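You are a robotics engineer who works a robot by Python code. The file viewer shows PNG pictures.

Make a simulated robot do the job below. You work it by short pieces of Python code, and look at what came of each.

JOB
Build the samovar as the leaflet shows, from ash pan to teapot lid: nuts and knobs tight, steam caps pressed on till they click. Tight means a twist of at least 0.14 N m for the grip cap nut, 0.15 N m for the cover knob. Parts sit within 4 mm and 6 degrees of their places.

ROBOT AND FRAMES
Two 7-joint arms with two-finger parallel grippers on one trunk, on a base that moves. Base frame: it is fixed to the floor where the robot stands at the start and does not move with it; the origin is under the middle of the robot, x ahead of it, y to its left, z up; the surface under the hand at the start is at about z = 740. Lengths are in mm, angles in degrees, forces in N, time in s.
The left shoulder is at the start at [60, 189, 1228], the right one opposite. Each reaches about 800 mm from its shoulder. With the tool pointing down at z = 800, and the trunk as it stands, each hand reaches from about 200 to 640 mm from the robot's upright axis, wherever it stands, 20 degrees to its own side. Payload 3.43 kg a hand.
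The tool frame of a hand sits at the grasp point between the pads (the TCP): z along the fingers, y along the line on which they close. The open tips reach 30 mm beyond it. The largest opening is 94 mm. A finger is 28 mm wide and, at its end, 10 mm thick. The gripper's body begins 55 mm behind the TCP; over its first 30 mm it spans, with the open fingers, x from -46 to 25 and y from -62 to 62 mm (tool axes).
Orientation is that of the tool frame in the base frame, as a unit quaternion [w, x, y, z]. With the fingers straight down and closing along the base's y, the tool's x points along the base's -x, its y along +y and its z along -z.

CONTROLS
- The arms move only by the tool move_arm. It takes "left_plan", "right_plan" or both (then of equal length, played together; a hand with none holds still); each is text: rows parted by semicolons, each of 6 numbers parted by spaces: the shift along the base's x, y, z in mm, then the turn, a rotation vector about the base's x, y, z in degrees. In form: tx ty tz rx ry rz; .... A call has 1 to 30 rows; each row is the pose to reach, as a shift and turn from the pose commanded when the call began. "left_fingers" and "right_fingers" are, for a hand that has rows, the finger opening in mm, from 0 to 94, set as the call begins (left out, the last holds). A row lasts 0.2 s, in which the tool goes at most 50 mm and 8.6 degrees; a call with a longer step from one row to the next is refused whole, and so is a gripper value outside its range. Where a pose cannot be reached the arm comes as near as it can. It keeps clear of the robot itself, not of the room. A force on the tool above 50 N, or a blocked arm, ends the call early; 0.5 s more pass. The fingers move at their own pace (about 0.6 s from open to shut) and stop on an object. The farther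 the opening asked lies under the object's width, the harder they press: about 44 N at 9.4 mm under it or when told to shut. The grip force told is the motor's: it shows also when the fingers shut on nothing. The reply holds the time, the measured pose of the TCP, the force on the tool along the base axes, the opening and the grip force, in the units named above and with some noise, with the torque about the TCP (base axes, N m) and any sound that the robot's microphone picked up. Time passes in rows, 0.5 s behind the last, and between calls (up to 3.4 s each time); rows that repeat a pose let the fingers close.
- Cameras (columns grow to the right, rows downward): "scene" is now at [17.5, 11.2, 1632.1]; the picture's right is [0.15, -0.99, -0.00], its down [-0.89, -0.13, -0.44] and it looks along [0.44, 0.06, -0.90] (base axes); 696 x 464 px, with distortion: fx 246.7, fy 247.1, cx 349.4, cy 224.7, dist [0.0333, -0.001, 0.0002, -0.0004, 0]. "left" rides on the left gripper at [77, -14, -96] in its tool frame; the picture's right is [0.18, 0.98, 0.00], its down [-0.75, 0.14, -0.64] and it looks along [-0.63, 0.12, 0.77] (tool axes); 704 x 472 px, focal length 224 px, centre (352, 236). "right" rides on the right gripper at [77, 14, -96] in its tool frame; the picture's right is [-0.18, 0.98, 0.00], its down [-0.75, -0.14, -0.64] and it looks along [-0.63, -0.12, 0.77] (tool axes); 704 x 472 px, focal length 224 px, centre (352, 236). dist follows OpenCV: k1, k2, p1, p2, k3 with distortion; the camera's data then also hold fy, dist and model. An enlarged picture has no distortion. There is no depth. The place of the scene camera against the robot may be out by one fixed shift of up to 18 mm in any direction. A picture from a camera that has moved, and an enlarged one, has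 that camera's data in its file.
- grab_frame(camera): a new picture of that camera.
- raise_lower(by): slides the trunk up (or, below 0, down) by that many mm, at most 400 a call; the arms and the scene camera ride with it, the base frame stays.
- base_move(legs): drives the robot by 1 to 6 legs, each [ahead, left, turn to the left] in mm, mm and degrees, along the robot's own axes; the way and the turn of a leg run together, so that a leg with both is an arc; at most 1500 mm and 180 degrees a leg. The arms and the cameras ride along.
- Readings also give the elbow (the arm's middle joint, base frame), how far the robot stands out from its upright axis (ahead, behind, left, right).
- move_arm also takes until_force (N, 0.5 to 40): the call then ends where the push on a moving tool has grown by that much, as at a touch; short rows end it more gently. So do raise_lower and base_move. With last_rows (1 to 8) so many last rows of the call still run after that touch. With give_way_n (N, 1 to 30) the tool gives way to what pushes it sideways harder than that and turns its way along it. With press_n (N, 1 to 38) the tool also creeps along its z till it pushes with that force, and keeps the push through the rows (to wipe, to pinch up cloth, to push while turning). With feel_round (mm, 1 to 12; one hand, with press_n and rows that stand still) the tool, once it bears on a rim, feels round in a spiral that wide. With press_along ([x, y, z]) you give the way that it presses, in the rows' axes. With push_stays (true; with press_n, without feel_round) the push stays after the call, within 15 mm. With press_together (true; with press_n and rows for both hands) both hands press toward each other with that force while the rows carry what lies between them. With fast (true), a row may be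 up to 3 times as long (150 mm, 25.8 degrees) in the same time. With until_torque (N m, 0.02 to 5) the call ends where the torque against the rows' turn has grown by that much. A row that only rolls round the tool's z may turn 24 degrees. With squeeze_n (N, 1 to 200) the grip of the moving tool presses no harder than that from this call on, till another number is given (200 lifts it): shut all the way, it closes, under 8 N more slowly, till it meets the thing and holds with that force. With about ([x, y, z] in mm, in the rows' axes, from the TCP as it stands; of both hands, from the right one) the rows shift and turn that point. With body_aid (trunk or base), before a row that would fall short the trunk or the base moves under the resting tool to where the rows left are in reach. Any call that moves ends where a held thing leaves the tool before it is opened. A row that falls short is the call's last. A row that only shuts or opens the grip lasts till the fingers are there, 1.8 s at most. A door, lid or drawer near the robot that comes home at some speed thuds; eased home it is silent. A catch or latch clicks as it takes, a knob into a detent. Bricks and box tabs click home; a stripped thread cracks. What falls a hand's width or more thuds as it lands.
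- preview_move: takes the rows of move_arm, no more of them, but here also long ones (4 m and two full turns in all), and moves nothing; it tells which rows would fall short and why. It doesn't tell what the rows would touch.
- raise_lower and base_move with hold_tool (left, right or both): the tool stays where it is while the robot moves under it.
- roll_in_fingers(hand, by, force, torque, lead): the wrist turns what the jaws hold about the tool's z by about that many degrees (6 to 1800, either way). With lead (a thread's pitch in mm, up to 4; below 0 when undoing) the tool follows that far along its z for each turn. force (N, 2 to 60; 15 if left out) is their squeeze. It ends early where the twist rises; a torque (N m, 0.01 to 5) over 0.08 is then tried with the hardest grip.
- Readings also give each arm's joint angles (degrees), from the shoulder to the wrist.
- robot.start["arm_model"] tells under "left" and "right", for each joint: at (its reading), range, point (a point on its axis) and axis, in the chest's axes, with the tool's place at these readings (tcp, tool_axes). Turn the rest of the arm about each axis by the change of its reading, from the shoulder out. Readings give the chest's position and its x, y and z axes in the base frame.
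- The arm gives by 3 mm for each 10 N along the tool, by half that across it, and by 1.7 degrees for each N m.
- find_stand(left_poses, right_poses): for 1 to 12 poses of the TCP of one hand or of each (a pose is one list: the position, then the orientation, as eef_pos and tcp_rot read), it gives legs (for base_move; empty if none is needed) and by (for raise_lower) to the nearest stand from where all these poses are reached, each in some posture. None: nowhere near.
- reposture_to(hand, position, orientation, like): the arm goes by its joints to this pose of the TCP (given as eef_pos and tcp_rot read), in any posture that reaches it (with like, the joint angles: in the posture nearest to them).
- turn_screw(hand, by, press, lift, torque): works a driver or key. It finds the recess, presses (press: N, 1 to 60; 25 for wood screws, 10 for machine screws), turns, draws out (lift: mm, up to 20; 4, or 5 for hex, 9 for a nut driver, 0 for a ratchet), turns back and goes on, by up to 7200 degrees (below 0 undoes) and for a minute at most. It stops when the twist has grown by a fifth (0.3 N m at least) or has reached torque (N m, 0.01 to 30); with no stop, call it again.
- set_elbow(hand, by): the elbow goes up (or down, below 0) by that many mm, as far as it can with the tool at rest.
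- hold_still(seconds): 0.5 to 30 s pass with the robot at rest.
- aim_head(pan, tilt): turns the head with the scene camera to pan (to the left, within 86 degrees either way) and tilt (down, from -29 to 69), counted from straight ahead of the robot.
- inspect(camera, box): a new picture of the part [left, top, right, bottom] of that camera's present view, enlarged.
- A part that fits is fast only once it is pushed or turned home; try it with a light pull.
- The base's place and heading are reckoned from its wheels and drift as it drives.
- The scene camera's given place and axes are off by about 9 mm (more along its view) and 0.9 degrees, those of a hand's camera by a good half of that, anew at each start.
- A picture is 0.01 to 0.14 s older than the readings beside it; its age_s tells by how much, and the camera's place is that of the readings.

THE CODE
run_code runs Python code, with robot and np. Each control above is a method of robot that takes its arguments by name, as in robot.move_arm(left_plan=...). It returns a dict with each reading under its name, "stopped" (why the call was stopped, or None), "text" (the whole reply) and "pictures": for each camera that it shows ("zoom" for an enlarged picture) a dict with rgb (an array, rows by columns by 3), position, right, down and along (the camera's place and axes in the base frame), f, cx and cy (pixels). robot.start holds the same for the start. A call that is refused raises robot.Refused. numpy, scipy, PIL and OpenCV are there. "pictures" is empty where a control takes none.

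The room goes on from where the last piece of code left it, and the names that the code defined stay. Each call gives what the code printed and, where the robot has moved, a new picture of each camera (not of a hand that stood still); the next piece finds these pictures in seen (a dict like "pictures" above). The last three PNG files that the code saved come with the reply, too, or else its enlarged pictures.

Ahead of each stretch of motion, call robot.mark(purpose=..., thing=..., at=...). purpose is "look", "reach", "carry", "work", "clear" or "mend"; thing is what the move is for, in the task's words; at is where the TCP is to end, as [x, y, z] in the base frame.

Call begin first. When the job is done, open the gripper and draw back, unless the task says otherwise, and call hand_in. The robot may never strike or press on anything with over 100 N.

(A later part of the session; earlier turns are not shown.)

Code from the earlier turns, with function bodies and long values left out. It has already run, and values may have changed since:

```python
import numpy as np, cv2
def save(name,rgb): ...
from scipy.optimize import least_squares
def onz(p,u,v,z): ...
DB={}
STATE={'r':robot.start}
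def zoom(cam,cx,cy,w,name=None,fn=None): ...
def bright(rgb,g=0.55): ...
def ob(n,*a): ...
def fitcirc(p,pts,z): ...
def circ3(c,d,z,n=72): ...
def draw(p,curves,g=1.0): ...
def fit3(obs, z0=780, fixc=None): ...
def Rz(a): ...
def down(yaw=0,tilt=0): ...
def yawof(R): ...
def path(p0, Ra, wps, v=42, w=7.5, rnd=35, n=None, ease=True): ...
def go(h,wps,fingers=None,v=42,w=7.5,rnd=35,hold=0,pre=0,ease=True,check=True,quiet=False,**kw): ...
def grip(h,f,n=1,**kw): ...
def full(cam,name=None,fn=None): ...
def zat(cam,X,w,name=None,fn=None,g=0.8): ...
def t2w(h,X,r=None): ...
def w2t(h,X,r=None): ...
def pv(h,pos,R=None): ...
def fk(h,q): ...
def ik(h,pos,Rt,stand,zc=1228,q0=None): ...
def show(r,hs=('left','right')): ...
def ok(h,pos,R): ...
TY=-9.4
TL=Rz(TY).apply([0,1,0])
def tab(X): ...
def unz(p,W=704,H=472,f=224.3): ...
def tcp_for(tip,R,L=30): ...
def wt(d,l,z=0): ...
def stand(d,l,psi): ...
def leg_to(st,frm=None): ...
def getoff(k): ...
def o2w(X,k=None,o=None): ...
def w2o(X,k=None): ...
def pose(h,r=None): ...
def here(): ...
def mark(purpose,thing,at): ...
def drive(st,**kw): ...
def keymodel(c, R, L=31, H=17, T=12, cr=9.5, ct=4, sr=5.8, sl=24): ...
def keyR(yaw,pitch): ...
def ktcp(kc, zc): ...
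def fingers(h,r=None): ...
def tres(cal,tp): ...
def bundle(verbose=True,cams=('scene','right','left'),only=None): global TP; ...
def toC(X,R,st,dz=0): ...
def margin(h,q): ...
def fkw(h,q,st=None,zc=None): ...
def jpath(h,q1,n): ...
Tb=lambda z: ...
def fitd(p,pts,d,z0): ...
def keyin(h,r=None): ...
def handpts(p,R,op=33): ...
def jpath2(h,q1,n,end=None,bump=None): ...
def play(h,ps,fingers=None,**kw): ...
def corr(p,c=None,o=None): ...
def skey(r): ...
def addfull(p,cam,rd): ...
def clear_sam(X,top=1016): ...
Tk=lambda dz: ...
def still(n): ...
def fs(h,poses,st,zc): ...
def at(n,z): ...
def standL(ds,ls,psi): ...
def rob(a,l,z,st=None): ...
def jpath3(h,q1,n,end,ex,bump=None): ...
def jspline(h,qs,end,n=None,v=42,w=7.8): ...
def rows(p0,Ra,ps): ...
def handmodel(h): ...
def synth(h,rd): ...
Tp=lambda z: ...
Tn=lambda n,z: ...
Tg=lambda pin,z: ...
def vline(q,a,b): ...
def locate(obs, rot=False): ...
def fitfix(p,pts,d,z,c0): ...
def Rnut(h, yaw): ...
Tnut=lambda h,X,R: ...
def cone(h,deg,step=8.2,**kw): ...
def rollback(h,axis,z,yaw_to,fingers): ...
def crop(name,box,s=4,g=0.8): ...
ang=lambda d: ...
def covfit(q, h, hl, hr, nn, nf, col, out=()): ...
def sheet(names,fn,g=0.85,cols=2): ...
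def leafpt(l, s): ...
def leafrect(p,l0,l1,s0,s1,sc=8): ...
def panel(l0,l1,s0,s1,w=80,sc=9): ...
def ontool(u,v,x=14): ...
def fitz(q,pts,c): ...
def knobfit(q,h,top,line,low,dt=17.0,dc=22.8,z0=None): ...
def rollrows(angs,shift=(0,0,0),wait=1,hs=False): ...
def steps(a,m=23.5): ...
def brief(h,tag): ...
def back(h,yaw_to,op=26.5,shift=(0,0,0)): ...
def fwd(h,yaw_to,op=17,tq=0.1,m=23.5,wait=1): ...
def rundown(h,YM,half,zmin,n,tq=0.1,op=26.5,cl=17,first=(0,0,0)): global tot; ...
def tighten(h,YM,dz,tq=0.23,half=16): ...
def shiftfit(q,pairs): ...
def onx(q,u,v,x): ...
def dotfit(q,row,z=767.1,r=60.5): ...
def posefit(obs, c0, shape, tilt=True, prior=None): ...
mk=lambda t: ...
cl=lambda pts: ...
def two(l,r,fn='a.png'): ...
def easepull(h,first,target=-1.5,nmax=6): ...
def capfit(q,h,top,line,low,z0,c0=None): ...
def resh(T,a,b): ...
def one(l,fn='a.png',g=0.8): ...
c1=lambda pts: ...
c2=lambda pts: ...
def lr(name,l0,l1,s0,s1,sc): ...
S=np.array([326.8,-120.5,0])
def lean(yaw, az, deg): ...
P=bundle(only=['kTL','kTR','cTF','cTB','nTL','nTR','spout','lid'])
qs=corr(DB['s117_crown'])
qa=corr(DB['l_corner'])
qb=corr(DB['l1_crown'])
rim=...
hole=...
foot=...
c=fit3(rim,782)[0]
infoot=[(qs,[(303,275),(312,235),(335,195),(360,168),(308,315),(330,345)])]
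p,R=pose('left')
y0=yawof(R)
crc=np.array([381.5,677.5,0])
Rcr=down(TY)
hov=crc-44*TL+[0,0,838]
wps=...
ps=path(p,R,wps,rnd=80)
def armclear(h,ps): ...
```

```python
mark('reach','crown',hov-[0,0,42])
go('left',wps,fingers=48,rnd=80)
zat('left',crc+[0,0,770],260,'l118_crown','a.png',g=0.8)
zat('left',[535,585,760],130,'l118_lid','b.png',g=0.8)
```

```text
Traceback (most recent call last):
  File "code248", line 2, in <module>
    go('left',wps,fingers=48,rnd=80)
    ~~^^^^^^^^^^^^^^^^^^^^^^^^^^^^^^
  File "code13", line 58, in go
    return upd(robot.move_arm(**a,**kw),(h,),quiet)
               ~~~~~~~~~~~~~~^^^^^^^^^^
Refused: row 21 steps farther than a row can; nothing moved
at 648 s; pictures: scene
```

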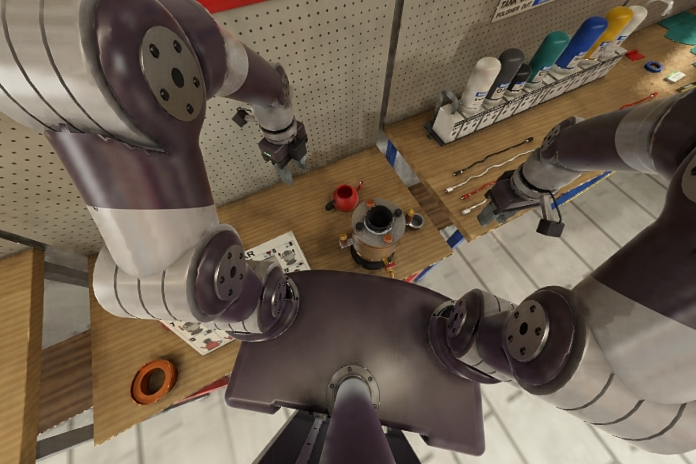

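```python
wps=[(wt(520,270,1170),down(y0+30)),(wt(470,520,1140),down(y0+85)),(wt(295,690,1000),down(TY-15)),(hov,Rcr)]
ps=path(p,R,wps,rnd=80,v=40); print(len(ps),[clear_sam(handpts(a,b,46),1016)[1] for a,b in ps], np.linalg.norm(np.diff([a for a,b in ps],axis=0),axis=1).max())
go('left',wps,fingers=48,rnd=80,v=40)
zat('left',crc+[0,0,770],260,'l118_crown','a.png',g=0.8)
zat('left',[535,585,760],130,'l118_lid','b.png',g=0.8)
```

```text
24 [132, 124, 141, 137, 133, 128, 124, 120, 116, 110, 104, 51, 45, 51, 41, 44, 71, 76, 78, 74, 64, 52, 40, 35] 39.968161097530704
t 653.5 stopped: None | robot [82.9, 144.7, -46.8] chest z 1262.8
left [375.2 634.9 837.6] yaw -9.4 z [-0.002 -0.002 -1.   ] F [0.3, 1.2, -1.1] T [-0.02, 0.05, 0.02] open 48.0 grip 0.1 q [118.7, 61.6, 32.8, 68.4, -0.3, 17.3, -82.8]
   left joints allow a turn about the tool's z of: [90.0, -250.0]
at 654 s; pictures: scene, left, a.png, b.png
```

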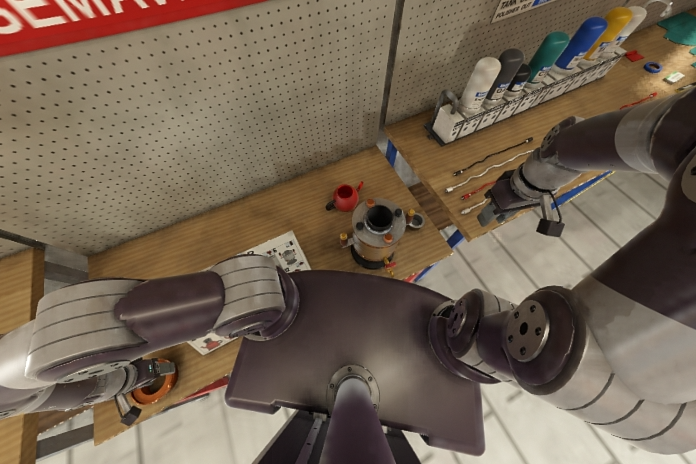

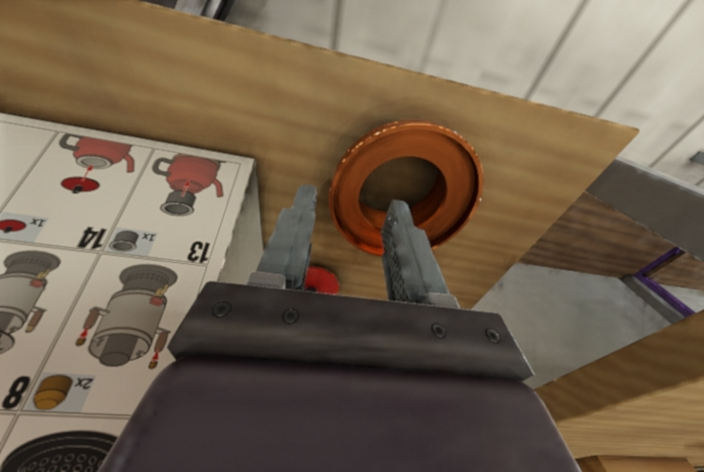

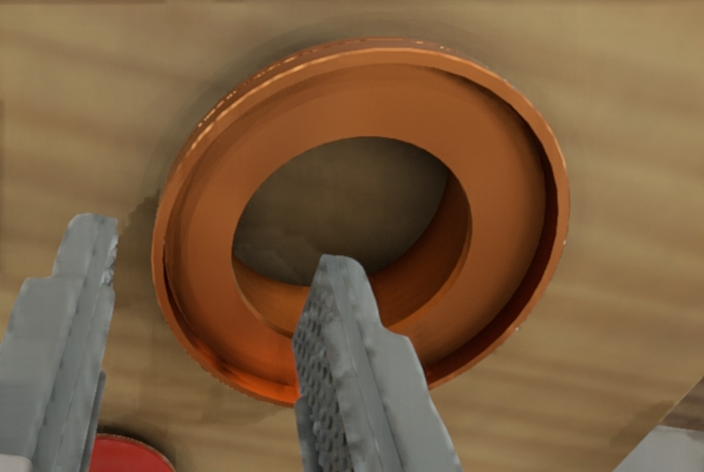

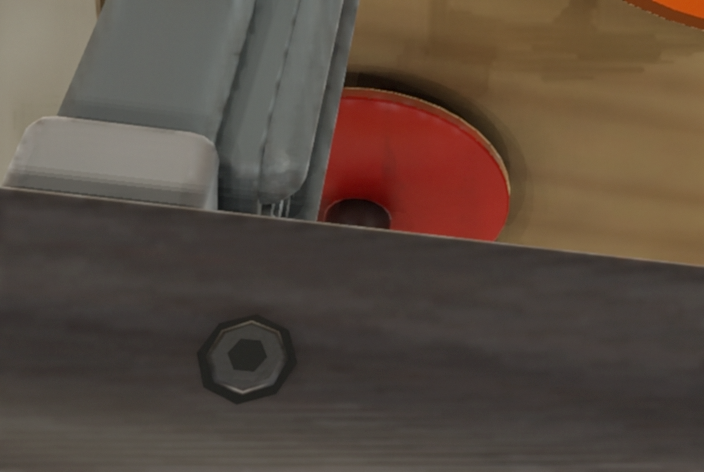

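```python
q=corr(DB['l118_crown'])
rimL=[(151,262),(165,195),(205,130),(260,82),(325,54),(390,47),(460,58),(525,97),(562,155),(570,210),(555,275),(515,332),(460,374),(285,407),(225,383),(175,335)]
holeL_=[(232,252),(243,210),(275,171),(320,145),(370,136),(420,148),(458,180),(471,222),(458,270),(425,306),(395,326),(285,336),(250,305)]
infootL=[(236,260),(260,278),(300,287),(375,272),(410,245),(437,208),(448,172)]
for z in (778,780,782): print(z,fitcirc(q,rimL,z))
for z in (772,774,776): print(z,fitcirc(q,holeL_,z))
print(fitcirc(q,infootL,740))
c=fitcirc(q,infootL,740)[0]; print(fitz(q,rimL,c),fitz(q,holeL_,c))
print(fit3([(q,rimL),(corr(DB['s117_crown']),rim[0][1])],781),fit3([(q,holeL_),(corr(DB['s117_crown']),hole[0][1])],774))
```

```text
778 (array([388.1, 678. ]), np.float64(122.2), np.float64(0.47))
780 (array([386.8, 677.4]), np.float64(120.7), np.float64(0.47))
782 (array([385.6, 676.9]), np.float64(119.1), np.float64(0.46))
772 (array([386.1, 676.8]), np.float64(71.4), np.float64(1.29))
774 (array([385. , 676.3]), np.float64(70.6), np.float64(1.28))
776 (array([383.8, 675.7]), np.float64(69.7), np.float64(1.26))
(array([379.3, 672.6]), np.float64(82.9), np.float64(0.49))
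(array([793.3, 110.6]), np.float64(1.41)) (array([784.7,  66.1]), np.float64(1.47))
(array([379. , 674.1, 792.8, 111.2]), 1.35) (array([378.6, 673.7, 785.4,  66.6]), 1.96)
at 654 s; pictures: none, as the robot has not moved
```

```python
views=[(q,dict(rim=rimL,hole=holeL_,inf=infootL)),(qs,dict(rim=rim[0][1],hole=hole[0][1],foot=foot[0][1],inf=infoot[0][1])),(qa,dict(rim=rim[1][1],hole=hole[1][1],foot=foot[1][1])),(qb,dict(hole=hole[2][1],foot=foot[2][1],rim=[(131,272),(145,170),(185,70),(230,5),(560,5),(525,110),(460,200),(380,275),(290,325),(220,337),(165,323)]))]
def res(x):
    zr,dr,zp,dh,df,di=x[:6]; r=[]
    for i,(qq,D) in enumerate(views):
        c=x[6+2*i:8+2*i]
        for k,pts in D.items():
            z,d={'rim':(zr,dr),'hole':(zp,dh),'foot':(740,df),'inf':(740,di)}[k]
            r+=[np.linalg.norm(onz(qq,u,v,z)[:2]-c)-d/2 for u,v in pts]
    return r
s=least_squares(res,[790,112,782,67,87,81]+[380,675]*4,loss='soft_l1'); print(s.x.round(1),np.abs(s.fun).max(),np.std(s.fun))
zr,dr,zp,dh,df,di=s.x[:6]; c=s.x[6:8]
save('a.png',np.hstack([draw(q,[circ3(c,dr,zr,120),circ3(c,dh,zp,90),circ3(c,di,740,90)],0.8)[:460],draw(qs,[circ3(s.x[8:10],dr,zr,120),circ3(s.x[8:10],dh,zp,90),circ3(s.x[8:10],di,740,90),circ3(s.x[8:10],df,740,90)],0.8)]))
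```

```text
[791.1 112.1 783.   67.1  86.1  80.  380.2 674.  379.3 675.3 380.5 671.3
 381.9 672.3] 3.436298427306326 0.9602107581332013
at 654 s; pictures: a.png
```

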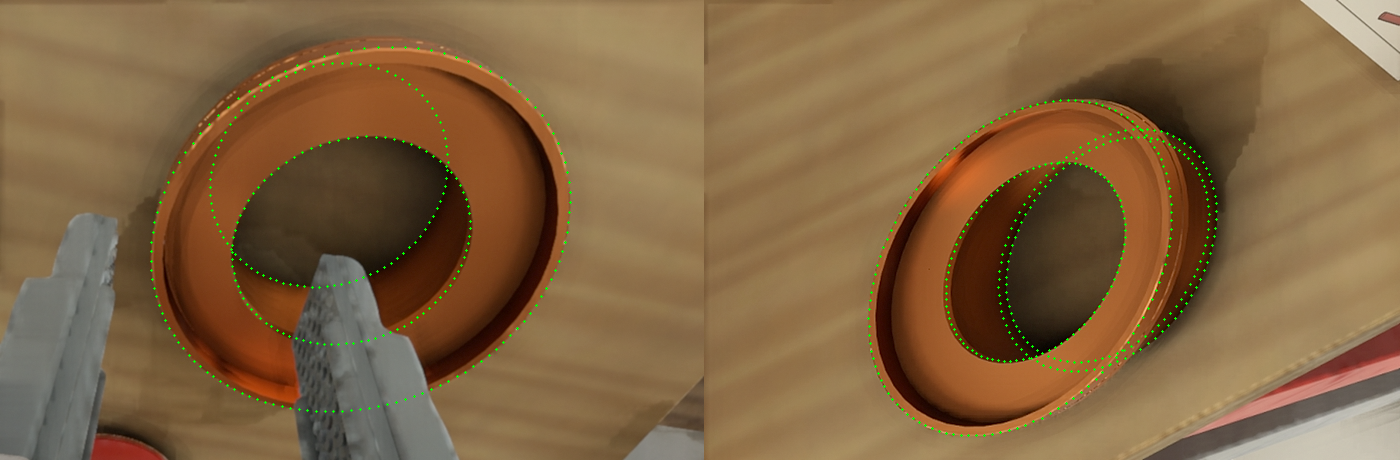

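```python
crc=np.array([379.8,674.0,0]); t=crc-43.3*TL+[0,0,803]
go('left',[(t+[0,0,20],Rcr),(t,Rcr)],v=10,rnd=10,until_force=5)
zat('left',crc+[0,0,775],300,'l119_crown','a.png',g=0.8); print(t)
```

```text
t 655.6 stopped: None | robot [82.9, 144.7, -46.8] chest z 1262.8
left [371.5 631.7 803. ] yaw -9.6 z [ 0.002  0.004 -1.   ] F [-0.1, -0.4, 0.0] T [-0.02, -0.01, -0.06] open 48.0 grip 0.1 q [119.1, 67.9, 32.5, 64.1, 0.3, 15.3, -83.8]
   left joints allow a turn about the tool's z of: [80.0, -250.0]
[372.72798583 631.2814254  803.        ]
at 656 s; pictures: scene, left, a.png
```

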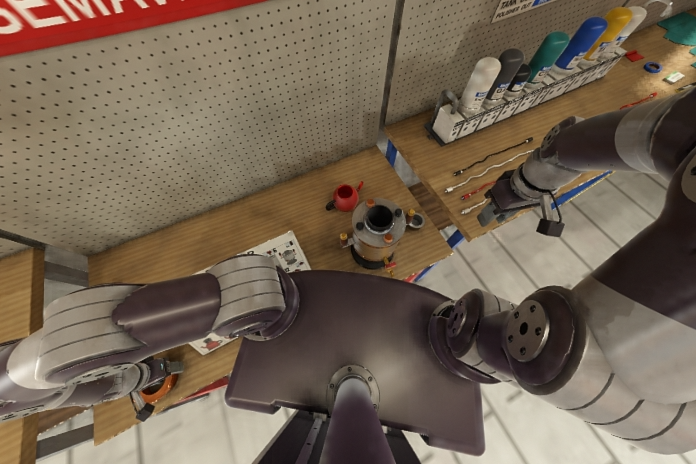

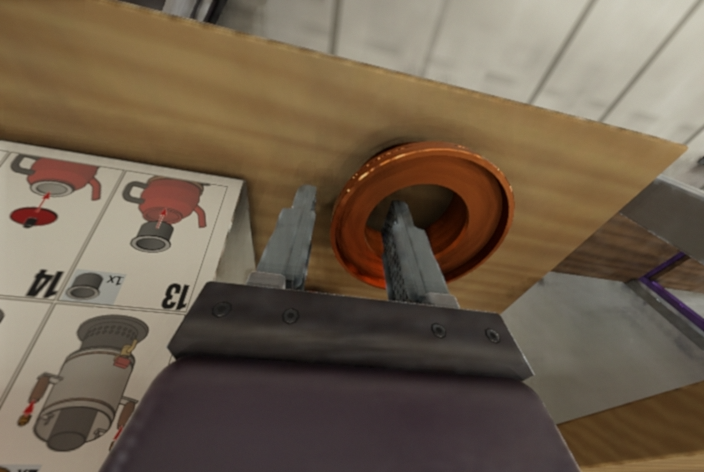

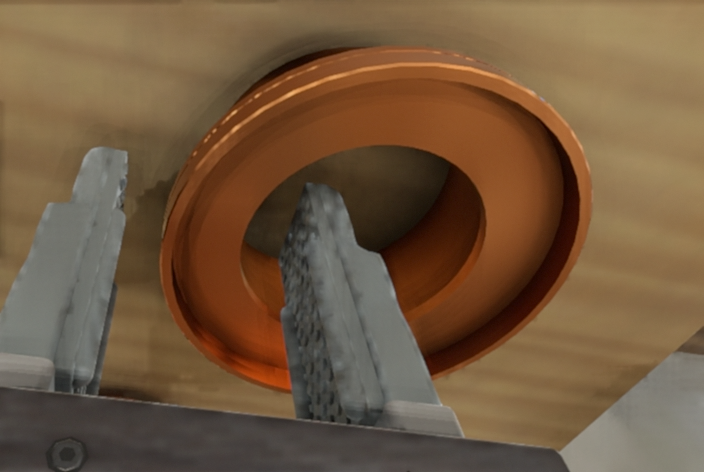

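```python
q2=corr(DB['l119_crown'])
rim2=[(160,272),(172,215),(210,153),(270,103),(340,73),(410,62),(480,69),(545,100),(583,150),(593,200),(578,262),(535,320),(480,358),(425,382),(290,393),(230,371),(180,326)]
hole2=[(240,262),(252,220),(285,180),(330,155),(385,145),(435,154),(470,180),(487,220),(477,262),(445,295),(415,313),(280,321),(252,297)]
fr=fit3([(q,rimL),(q2,rim2)],791); fh=fit3([(q,holeL_),(q2,hole2)],783); print(fr,fh)
c=fitd(q2,rim2,112,791); print(c,w2t('left',c[0]),fitd(q2,hole2,67,783))
if abs(w2t('left',c[0])[1]-43.3)<3.5 and c[0][2]>787:
    grip('left',0,2)
    zat('left',crc+[0,0,775],300,'l120_crown','a.png',g=0.8)
```

```text
(array([379.1, 674.2, 792.2, 111.2]), 0.79) (array([377.7, 673.2, 786.2,  65.5]), 1.38)
(array([379.6, 674.8, 791.4]), 0.58) [-0.74341823 43.83883423 11.78458827] (array([379.1, 674.2, 784.1]), 1.32)
t 656.5 stopped: None | robot [82.9, 144.7, -46.8] chest z 1262.8
left [371.1 631.5 802.9] yaw -9.6 z [ 0.002  0.002 -1.   ] F [0.3, -0.4, 0.0] T [0.05, -0.03, -0.06] open 23.7 grip 43.8 q [119.1, 67.9, 32.4, 64.1, 0.3, 15.3, -83.9]
   left_mean force: [0.05, -0.22, 0.34] | left joints allow a turn about the tool's z of: [80.0, -250.0]
at 657 s; pictures: scene, left, a.png
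```

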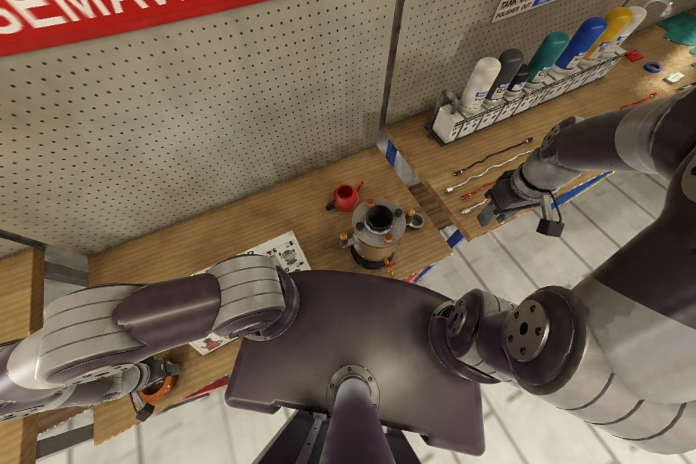

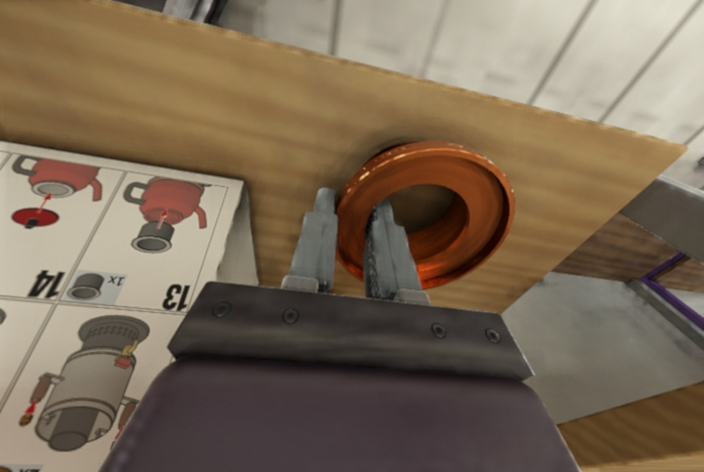

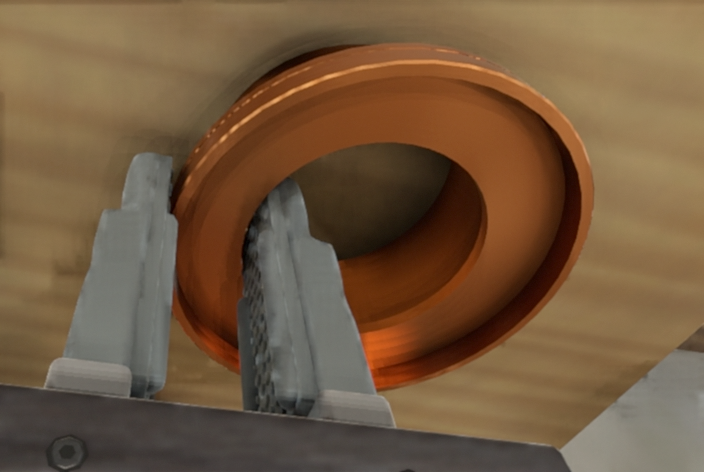

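```python
p,R=pose('left')
mark('carry','crown',S-43.5*TL+[0,0,1060])
go('left',[(p+[0,0,70],R)],v=25)
zat('left',t2w('left',[-0.7,43.8,28]),300,'l121_crown','a.png',g=0.8)
print(DB['l120_crown']['cx'],DB['l120_crown']['cy'],DB['l121_crown']['cx'],DB['l121_crown']['cy'])
```

```text
t 657.9 stopped: None | robot [82.9, 144.7, -46.8] chest z 1262.8
left [371.3 632.1 872.8] yaw -9.4 z [ 0.  0. -1.] F [0.6, 0.0, -1.6] T [-0.04, 0.0, 0.03] open 23.6 grip 43.4 q [119.2, 54.4, 33.9, 73.9, 0.3, 17.8, -83.9]
   left joints allow a turn about the tool's z of: [80.0, -250.0]
211.2 265.3 208.9 267.7
at 658 s; pictures: scene, left, a.png
```

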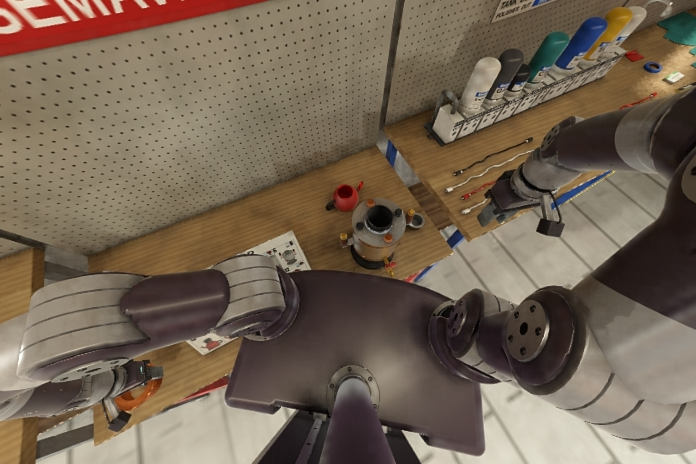

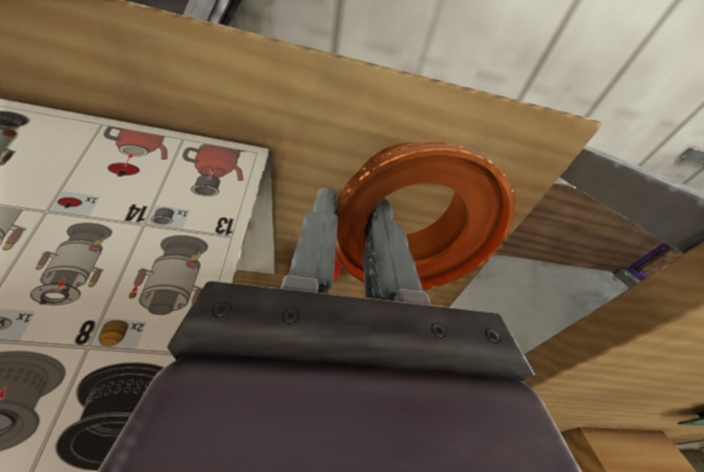

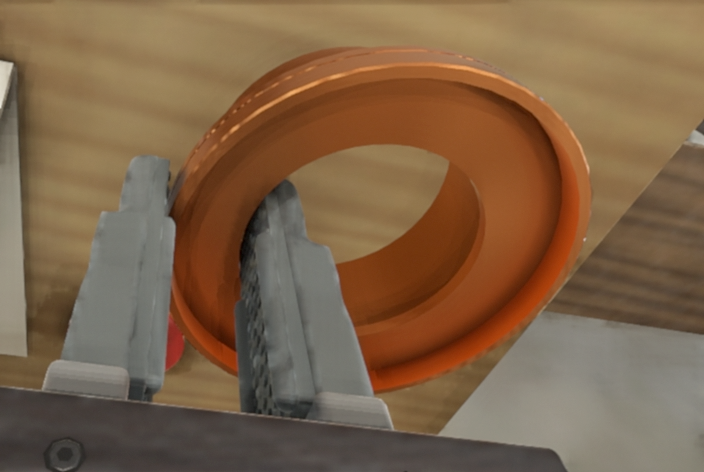

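```python
p,R=pose('left'); CRT=np.array([-0.3,43.8,63.0])
S=(P['cTB']+P['cTF']+P['kTL']+P['kTR'])/4; S[2]=0; print(S)
hov=S+[0,0,1042]-Rcr.apply(CRT)
wps=[(wt(300,680,1080),Rcr),(wt(450,520,1135),Rcr),(wt(500,250,1135),Rcr),(wt(430,-20,1130),Rcr),(hov+[0,0,12],Rcr),(hov,Rcr)]
wps=[(wt(300,680,1080),Rcr),(wt(440,520,1135),Rcr),(wt(480,250,1135),Rcr),(wt(410,-20,1130),Rcr),(hov,Rcr)]
ps=path(p,R,wps,rnd=70,v=42); ring=np.array([[CRT[0]+r*np.cos(a),CRT[1]+r*np.sin(a),z] for a in np.linspace(0,6.28,16) for r,z in ((43,63),(56,24))])
print(len(ps),[min(clear_sam(np.vstack([handpts(a,b,24),a+b.apply(ring)]),1016)) for a,b in ps], np.linalg.norm(np.diff([a for a,b in ps],axis=0),axis=1).max())
print(robot.preview_move(left_plan=rows(p,R,ps))['text'])
```

```text
[ 326.76043833 -120.57482886    0.        ]
28 [62, 77, 89, 101, 104, 94, 71, 41, 32, 31, 34, 38, 41, 36, 61, 56, 58, 56, 62, 39, 39, 40, 62, 48, 43, 35, 29, 26] 42.88872158204476
every row is in reach
at 658 s; pictures: scene
```

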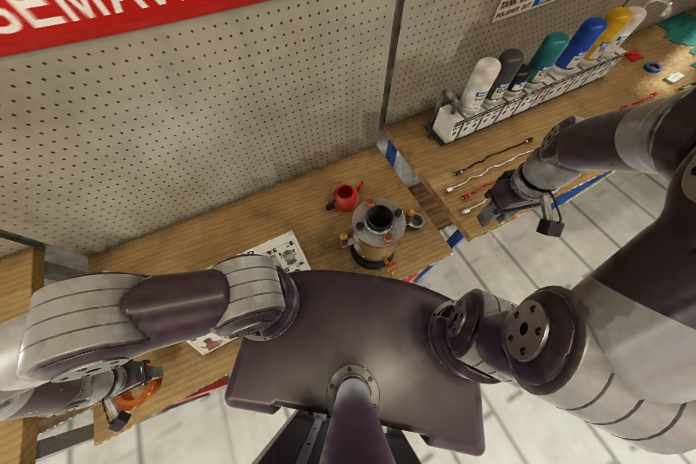

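```python
go('left',wps,rnd=70,v=42)
print(t2w('left',CRT))
zat('left',t2w('left',[-0.7,43.8,38]),300,'l122_crown','a.png',g=0.8)
zat('right',[327,-121,1020],200,'r122_top','b.png'); zat('scene',[327,-121,1020],100,'s122_top','c.png')
```

```text
t 664.6 stopped: None | robot [82.9, 144.7, -46.8] chest z 1265.6
left [ 320.9 -166.8 1104.7] yaw -9.4 z [ 0.002  0.006 -1.   ] F [-0.6, 0.0, -1.2] T [-0.04, -0.02, 0.0] open 23.6 grip 43.1 q [-36.8, 24.7, 23.0, 91.1, -0.2, 41.3, 72.6]
   left joints allow a turn about the tool's z of: [240.0, -100.0]
[ 328.55061148 -123.28393257 1041.97188179]
at 665 s; pictures: scene, right, left, a.png, b.png, c.png
```

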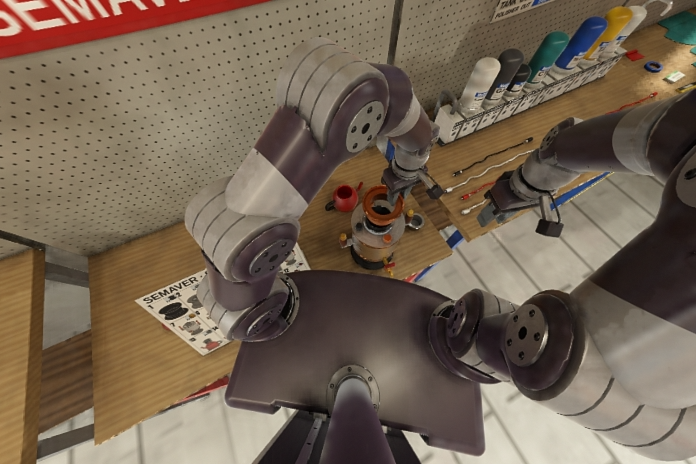

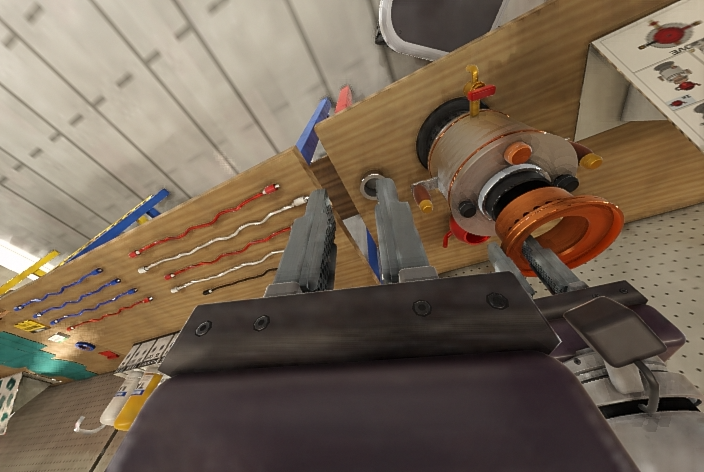

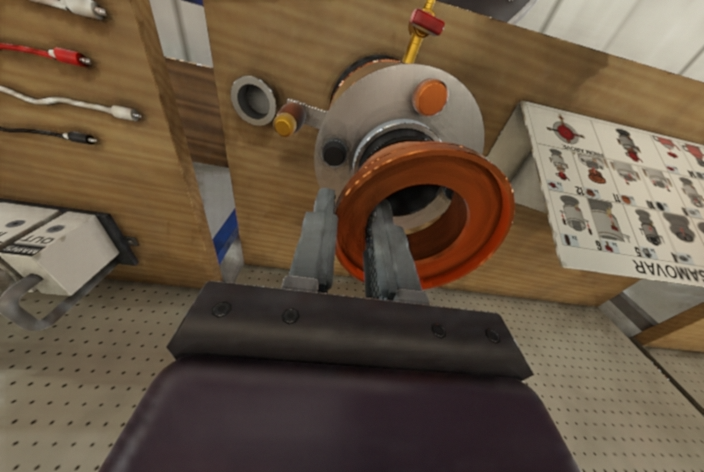

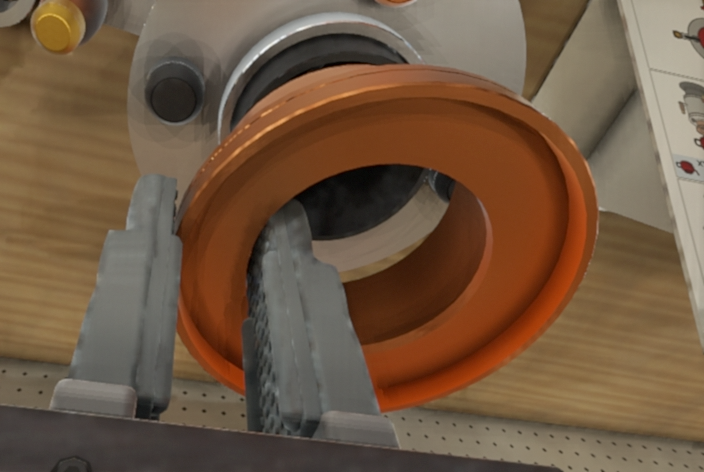

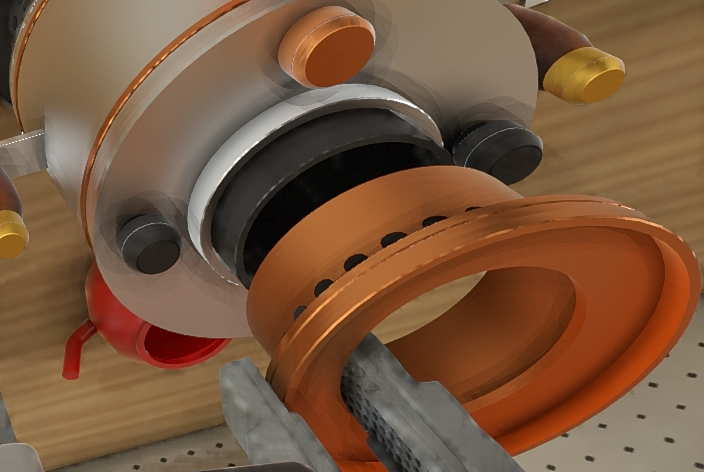

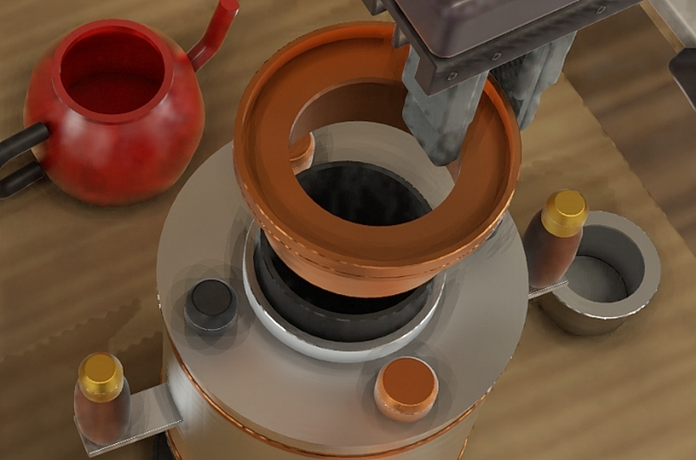

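```python
ql=corr(DB['l122_crown']); qr=corr(DB['r122_top']); qs=corr(DB['s122_top'])
chR=[(236,275),(242,235),(270,190),(320,155),(375,137),(420,139),(450,157)]
slR=[(246,305),(262,262),(300,218),(350,186),(410,167),(460,167),(490,178)]
chS=[(259,235),(272,275),(305,305),(345,315),(390,308),(420,285),(298,174),(325,162),(360,162),(395,175),(425,200)]
slS=[(265,240),(290,272),(325,291),(365,297),(405,290),(435,274)]
rimS=[(233,145),(250,80),(300,38),(360,21),(500,90),(520,160),(500,215),(450,252),(385,266),(310,252),(255,210)]
chL=[(312,240),(345,238),(385,222),(412,197),(426,170)]
siL=[(345,282),(385,268),(420,243),(445,212),(456,185)]
print('right',fitfix(qr,chR,77,1016,S),fitfix(qr,slR,86,1042,S))
print('scene',fitfix(qs,chS,77,1016,S),fitfix(qs,slS,86,1042,S),fitfix(qs,rimS,112,1093,S))
print('left',fitfix(ql,chL,77,1016,S),fitfix(ql,siL,80,1042,S))
print(fit3([(qr,chR),(qs,chS),(ql,chL)],1016),fit3([(qr,slR),(qs,slS)],1042))
save('a.png',np.hstack([draw(ql,[circ3(S,77,1016,90),circ3(t2w('left',CRT),80,1042,90)],0.8)[:460],draw(qs,[circ3(S,77,1016,90),circ3(t2w('left',CRT),86,1042,90),circ3(t2w('left',CRT),112,1093,90)],0.8)]))
save('b.png',draw(qr,[circ3(S,77,1016,90),circ3(t2w('left',CRT),86,1042,90),circ3(t2w('left',CRT),112,1093,90)],0.8))
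```

```text
right (array([ 325. , -121.3]), array([ 0.4, -0.9,  0.4,  0.2,  0.1, -0.2, -0.1])) (array([ 325.2, -124.8]), array([-0.4, -0.6,  0.3,  0.6,  0.2, -0.4, -0.6]))
scene (array([ 325.6, -119.2]), array([-0.2, -0.4, -0.4, -1.2, -1. , -1.1, -1.5, -0.6, -0.9, -0.9,  0.3])) (array([ 325.7, -121.6]), array([ 0.1,  0.3, -0. , -0.4, -0.2,  0.5])) (array([ 326. , -122.7]), array([-0.3, -0.4, -1. , -0.1, -0.4,  0.2,  0.3, -1. , -1.2,  0.1,  0.9]))
left (array([ 328.1, -121. ]), array([-0.5, -0. ,  0.6,  0.3, -0.7])) (array([ 328.8, -123.6]), array([ 0.3, -0.1, -0.4,  0. ,  0.3]))
(array([ 327. , -119.9, 1014.3,   77.1]), 2.26) (array([ 327.4, -123.3, 1039.4,   86.8]), 1.29)
at 665 s; pictures: a.png, b.png
```

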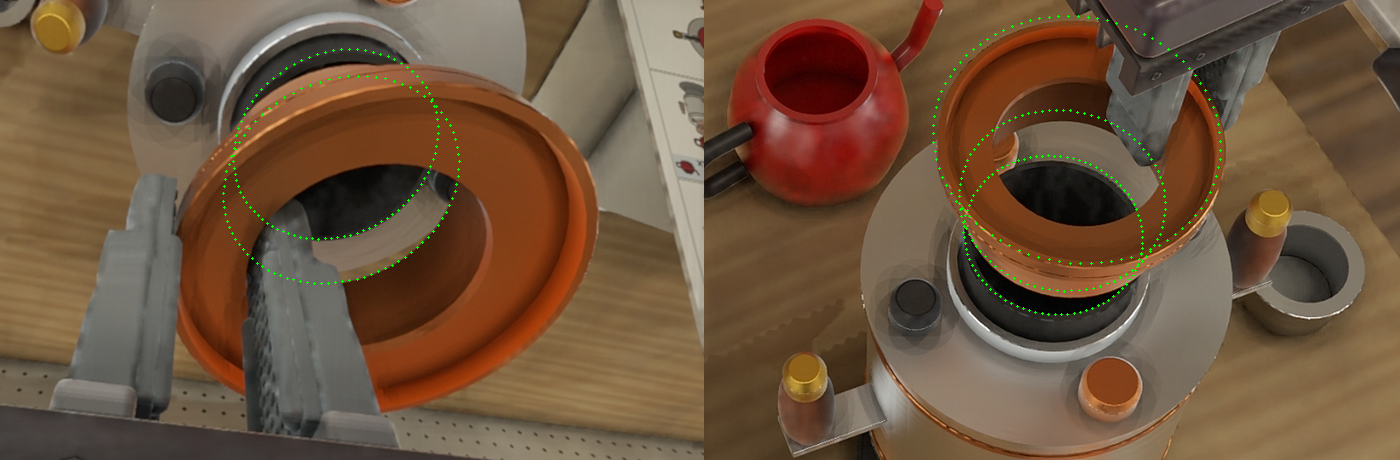

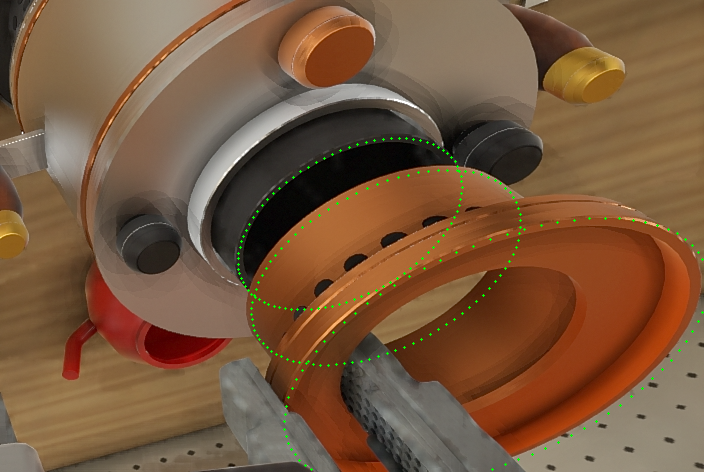

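```python
p,R=pose('left')
go('left',[(p+[-0.3,2.3,-21],R)],v=7)
print(t2w('left',CRT))
zat('left',t2w('left',[-0.7,43.8,38]),300,'l123_crown','a.png',g=0.8)
zat('right',[327,-121,1015],150,'r123_top','b.png',g=0.7); zat('scene',[327,-121,1020],70,'s123_top','c.png',g=0.7)
```

```text
t 666.0 stopped: None | robot [82.9, 144.7, -46.8] chest z 1265.6
left [ 320.9 -163.1 1082.9] yaw -9.4 z [ 0.002  0.006 -1.   ] F [1.6, -0.4, -1.4] T [-0.06, 0.05, 0.01] open 23.6 grip 43.4 q [-36.6, 26.1, 24.6, 91.6, -0.3, 37.8, 72.4]
   left joints allow a turn about the tool's z of: [240.0, -100.0]
[ 328.52510913 -119.58266932 1020.17188179]
at 666 s; pictures: scene, left, a.png, b.png, c.png
```

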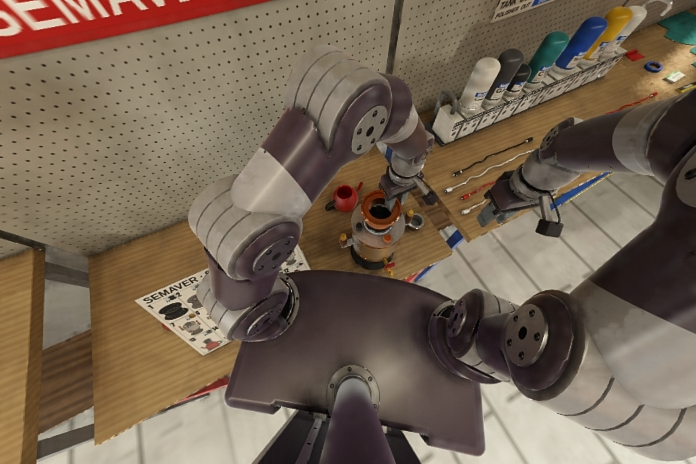

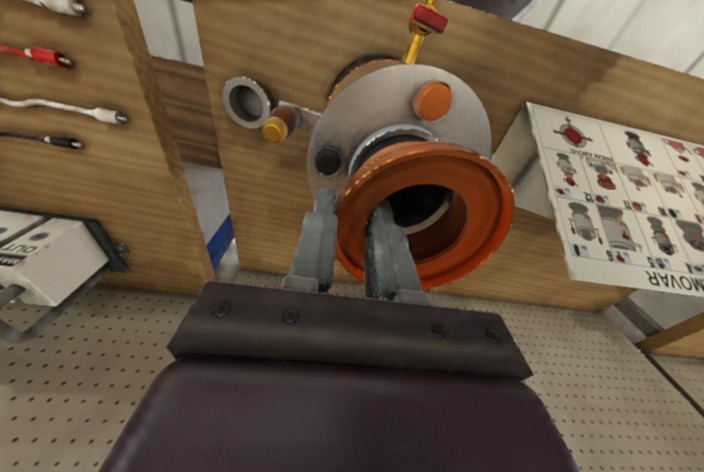

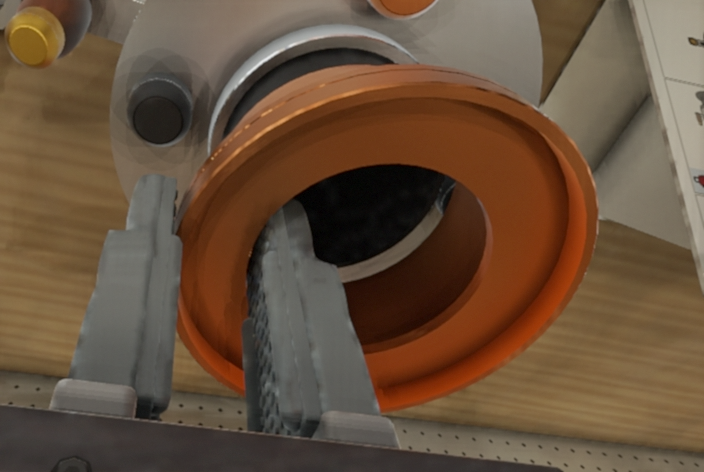

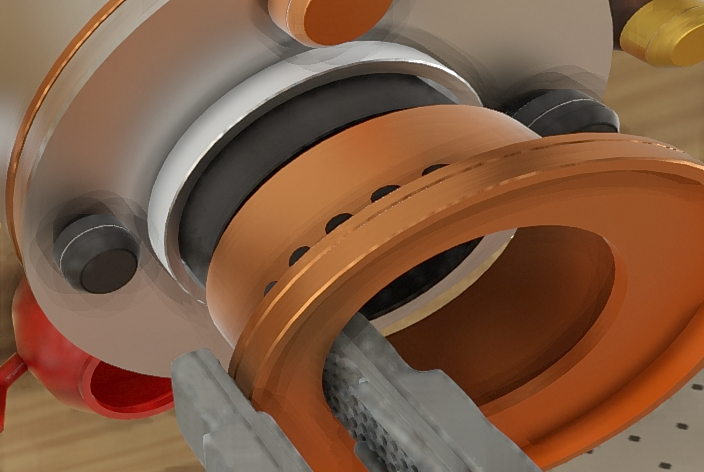

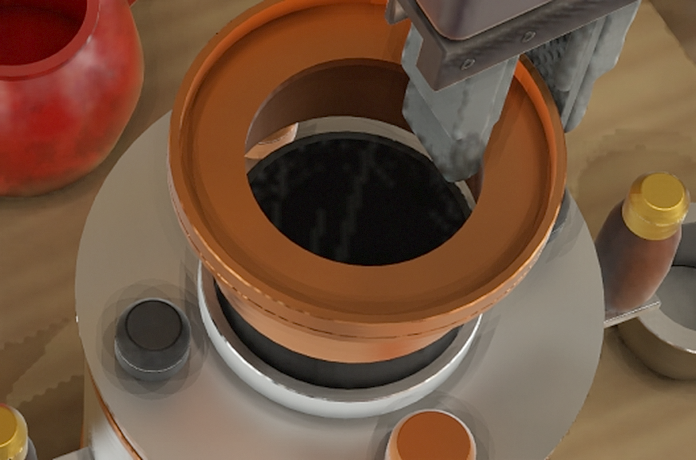

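```python
p,R=pose('left')
go('left',[(p+[-0.2,-0.5,-3],R),(p+[-0.2,-0.5,-32],R)],v=3.5,rnd=1,until_force=4)
print(t2w('left',CRT))
zat('left',t2w('left',[-0.7,43.8,38]),300,'l124_crown','a.png',g=0.8)
zat('right',[327,-121,1005],150,'r124_top','b.png',g=0.7); zat('scene',[327,-121,1010],70,'s124_top','c.png',g=0.7)
```

```text
t 668.5 stopped: stopped in row 10 (left hand): the force on the tool changed by as much as was asked; the commanded pose now lies on the row's line, as far along as the tool got | robot [82.9, 144.7, -46.8] chest z 1265.5
left [ 318.5 -163.3 1058.6] yaw -9.4 z [ 0.002  0.006 -1.   ] F [-0.6, -0.5, -0.4] T [-0.12, -0.01, 0.01] open 23.6 grip 43.4 q [-37.0, 28.7, 26.0, 90.6, -0.3, 34.8, 72.9]
   left joints allow a turn about the tool's z of: [240.0, -100.0]
[ 326.12987931 -119.76398146  995.87188179]
at 669 s; pictures: scene, left, a.png, b.png, c.png
```

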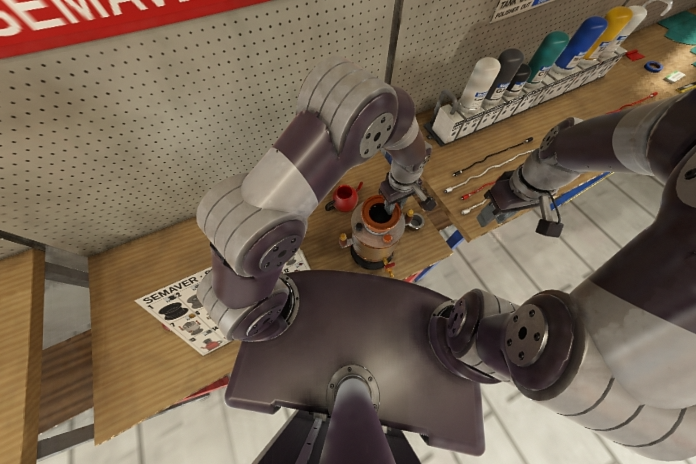

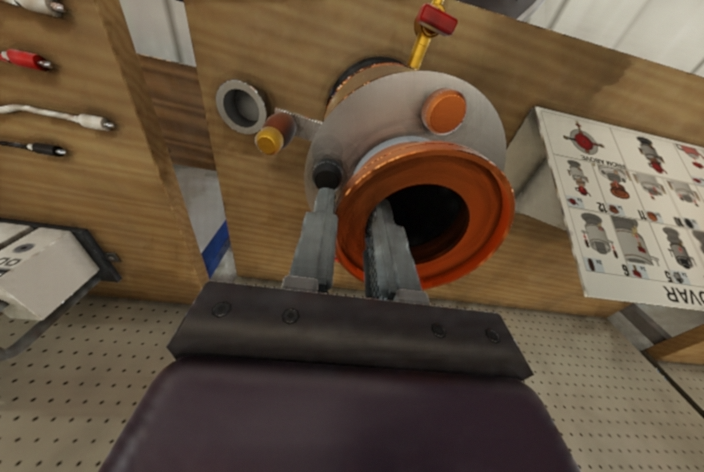

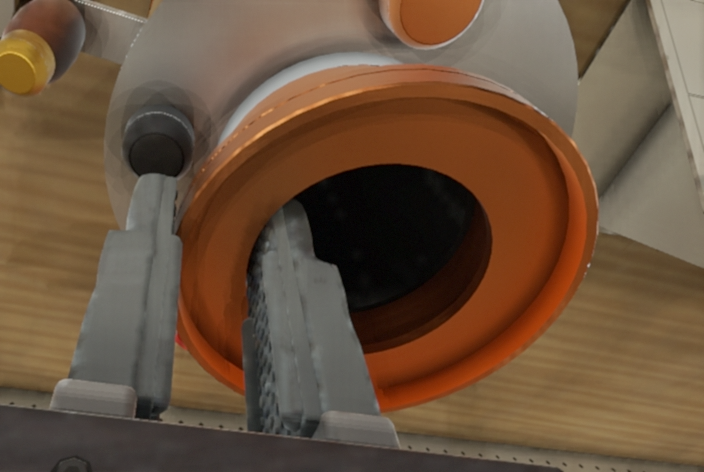

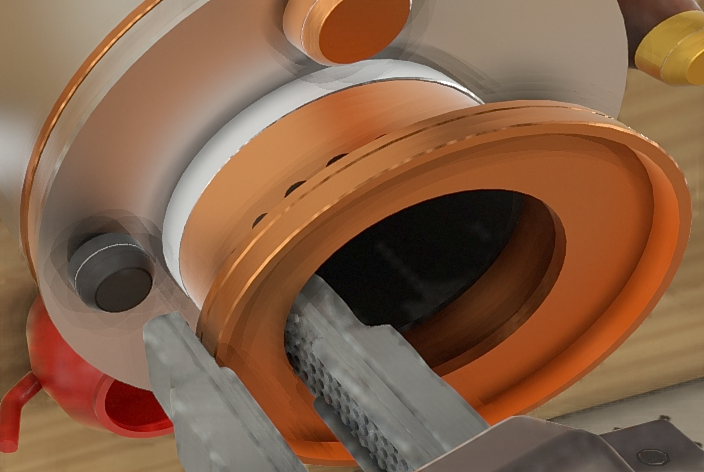

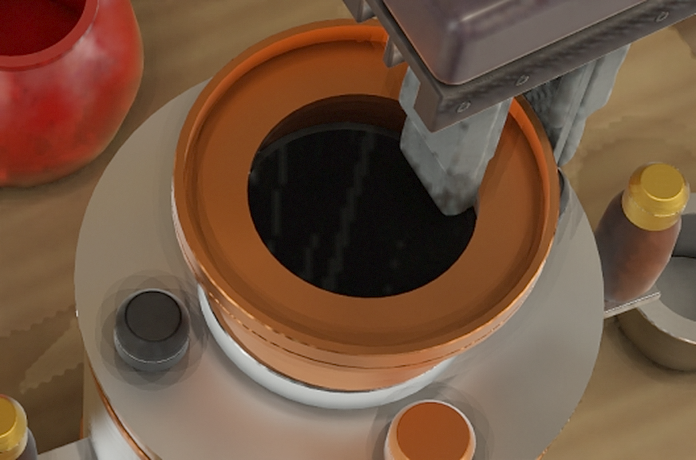

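```python
zat('scene',[563,-130,780],70,'s124_pot')
qa=corr(DB['l117_pot']); qb=corr(DB['l60_pot']); qc=corr(DB['r10_pot']); qd=corr(DB['s124_pot'])
mouth=[(qa,[(294,292),(305,245),(340,203),(385,175),(425,168),(470,185),(494,225),(490,275),(460,328),(415,361),(370,373),(325,360),(300,330)]),
       (qb,[(241,355),(258,308),(305,265),(360,241),(410,234),(455,245),(483,280),(472,320),(435,365),(375,399),(320,410),(270,400)]),
       (qc,[(215,210),(228,160),(265,128),(305,122),(365,140),(420,190),(449,255),(442,320),(405,360),(365,368),(300,348),(240,290)])]
fm=fit3(mouth,820); print(fm)
pc=fm[0]
def potmodel(c,az,z0=740):
    u=np.array([np.cos(np.radians(az)),np.sin(np.radians(az)),0]); c=np.array([c[0],c[1],z0])
    prof=[(50,59),(75,60),(84,56),(88,47),(88,32),(84,24),(75,20),(50,20)]
    hp=np.concatenate([np.linspace(c+u*a[0]+[0,0,a[1]],c+u*b[0]+[0,0,b[1]],4) for a,b in zip(prof[:-1],prof[1:])])
    return [hp,circ3(c,71.6,z0+80,60),circ3(c,110,z0+38,90),circ3(c,96,z0,60),np.array([c-u*88.4+[0,0,72.5]])]
ims=[draw(qq,potmodel(pc,90),0.8) for qq in (qa,qb,qc,qd)]; ims[3]=np.pad(ims[3],((0,472-ims[3].shape[0]),(0,8),(0,0)))
save('a.png',np.vstack([np.hstack(ims[:2]),np.hstack(ims[2:])]))
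```

```text
(array([ 561.8, -160.5,  818.7,   72.3]), 3.32)
at 669 s; pictures: a.png
```

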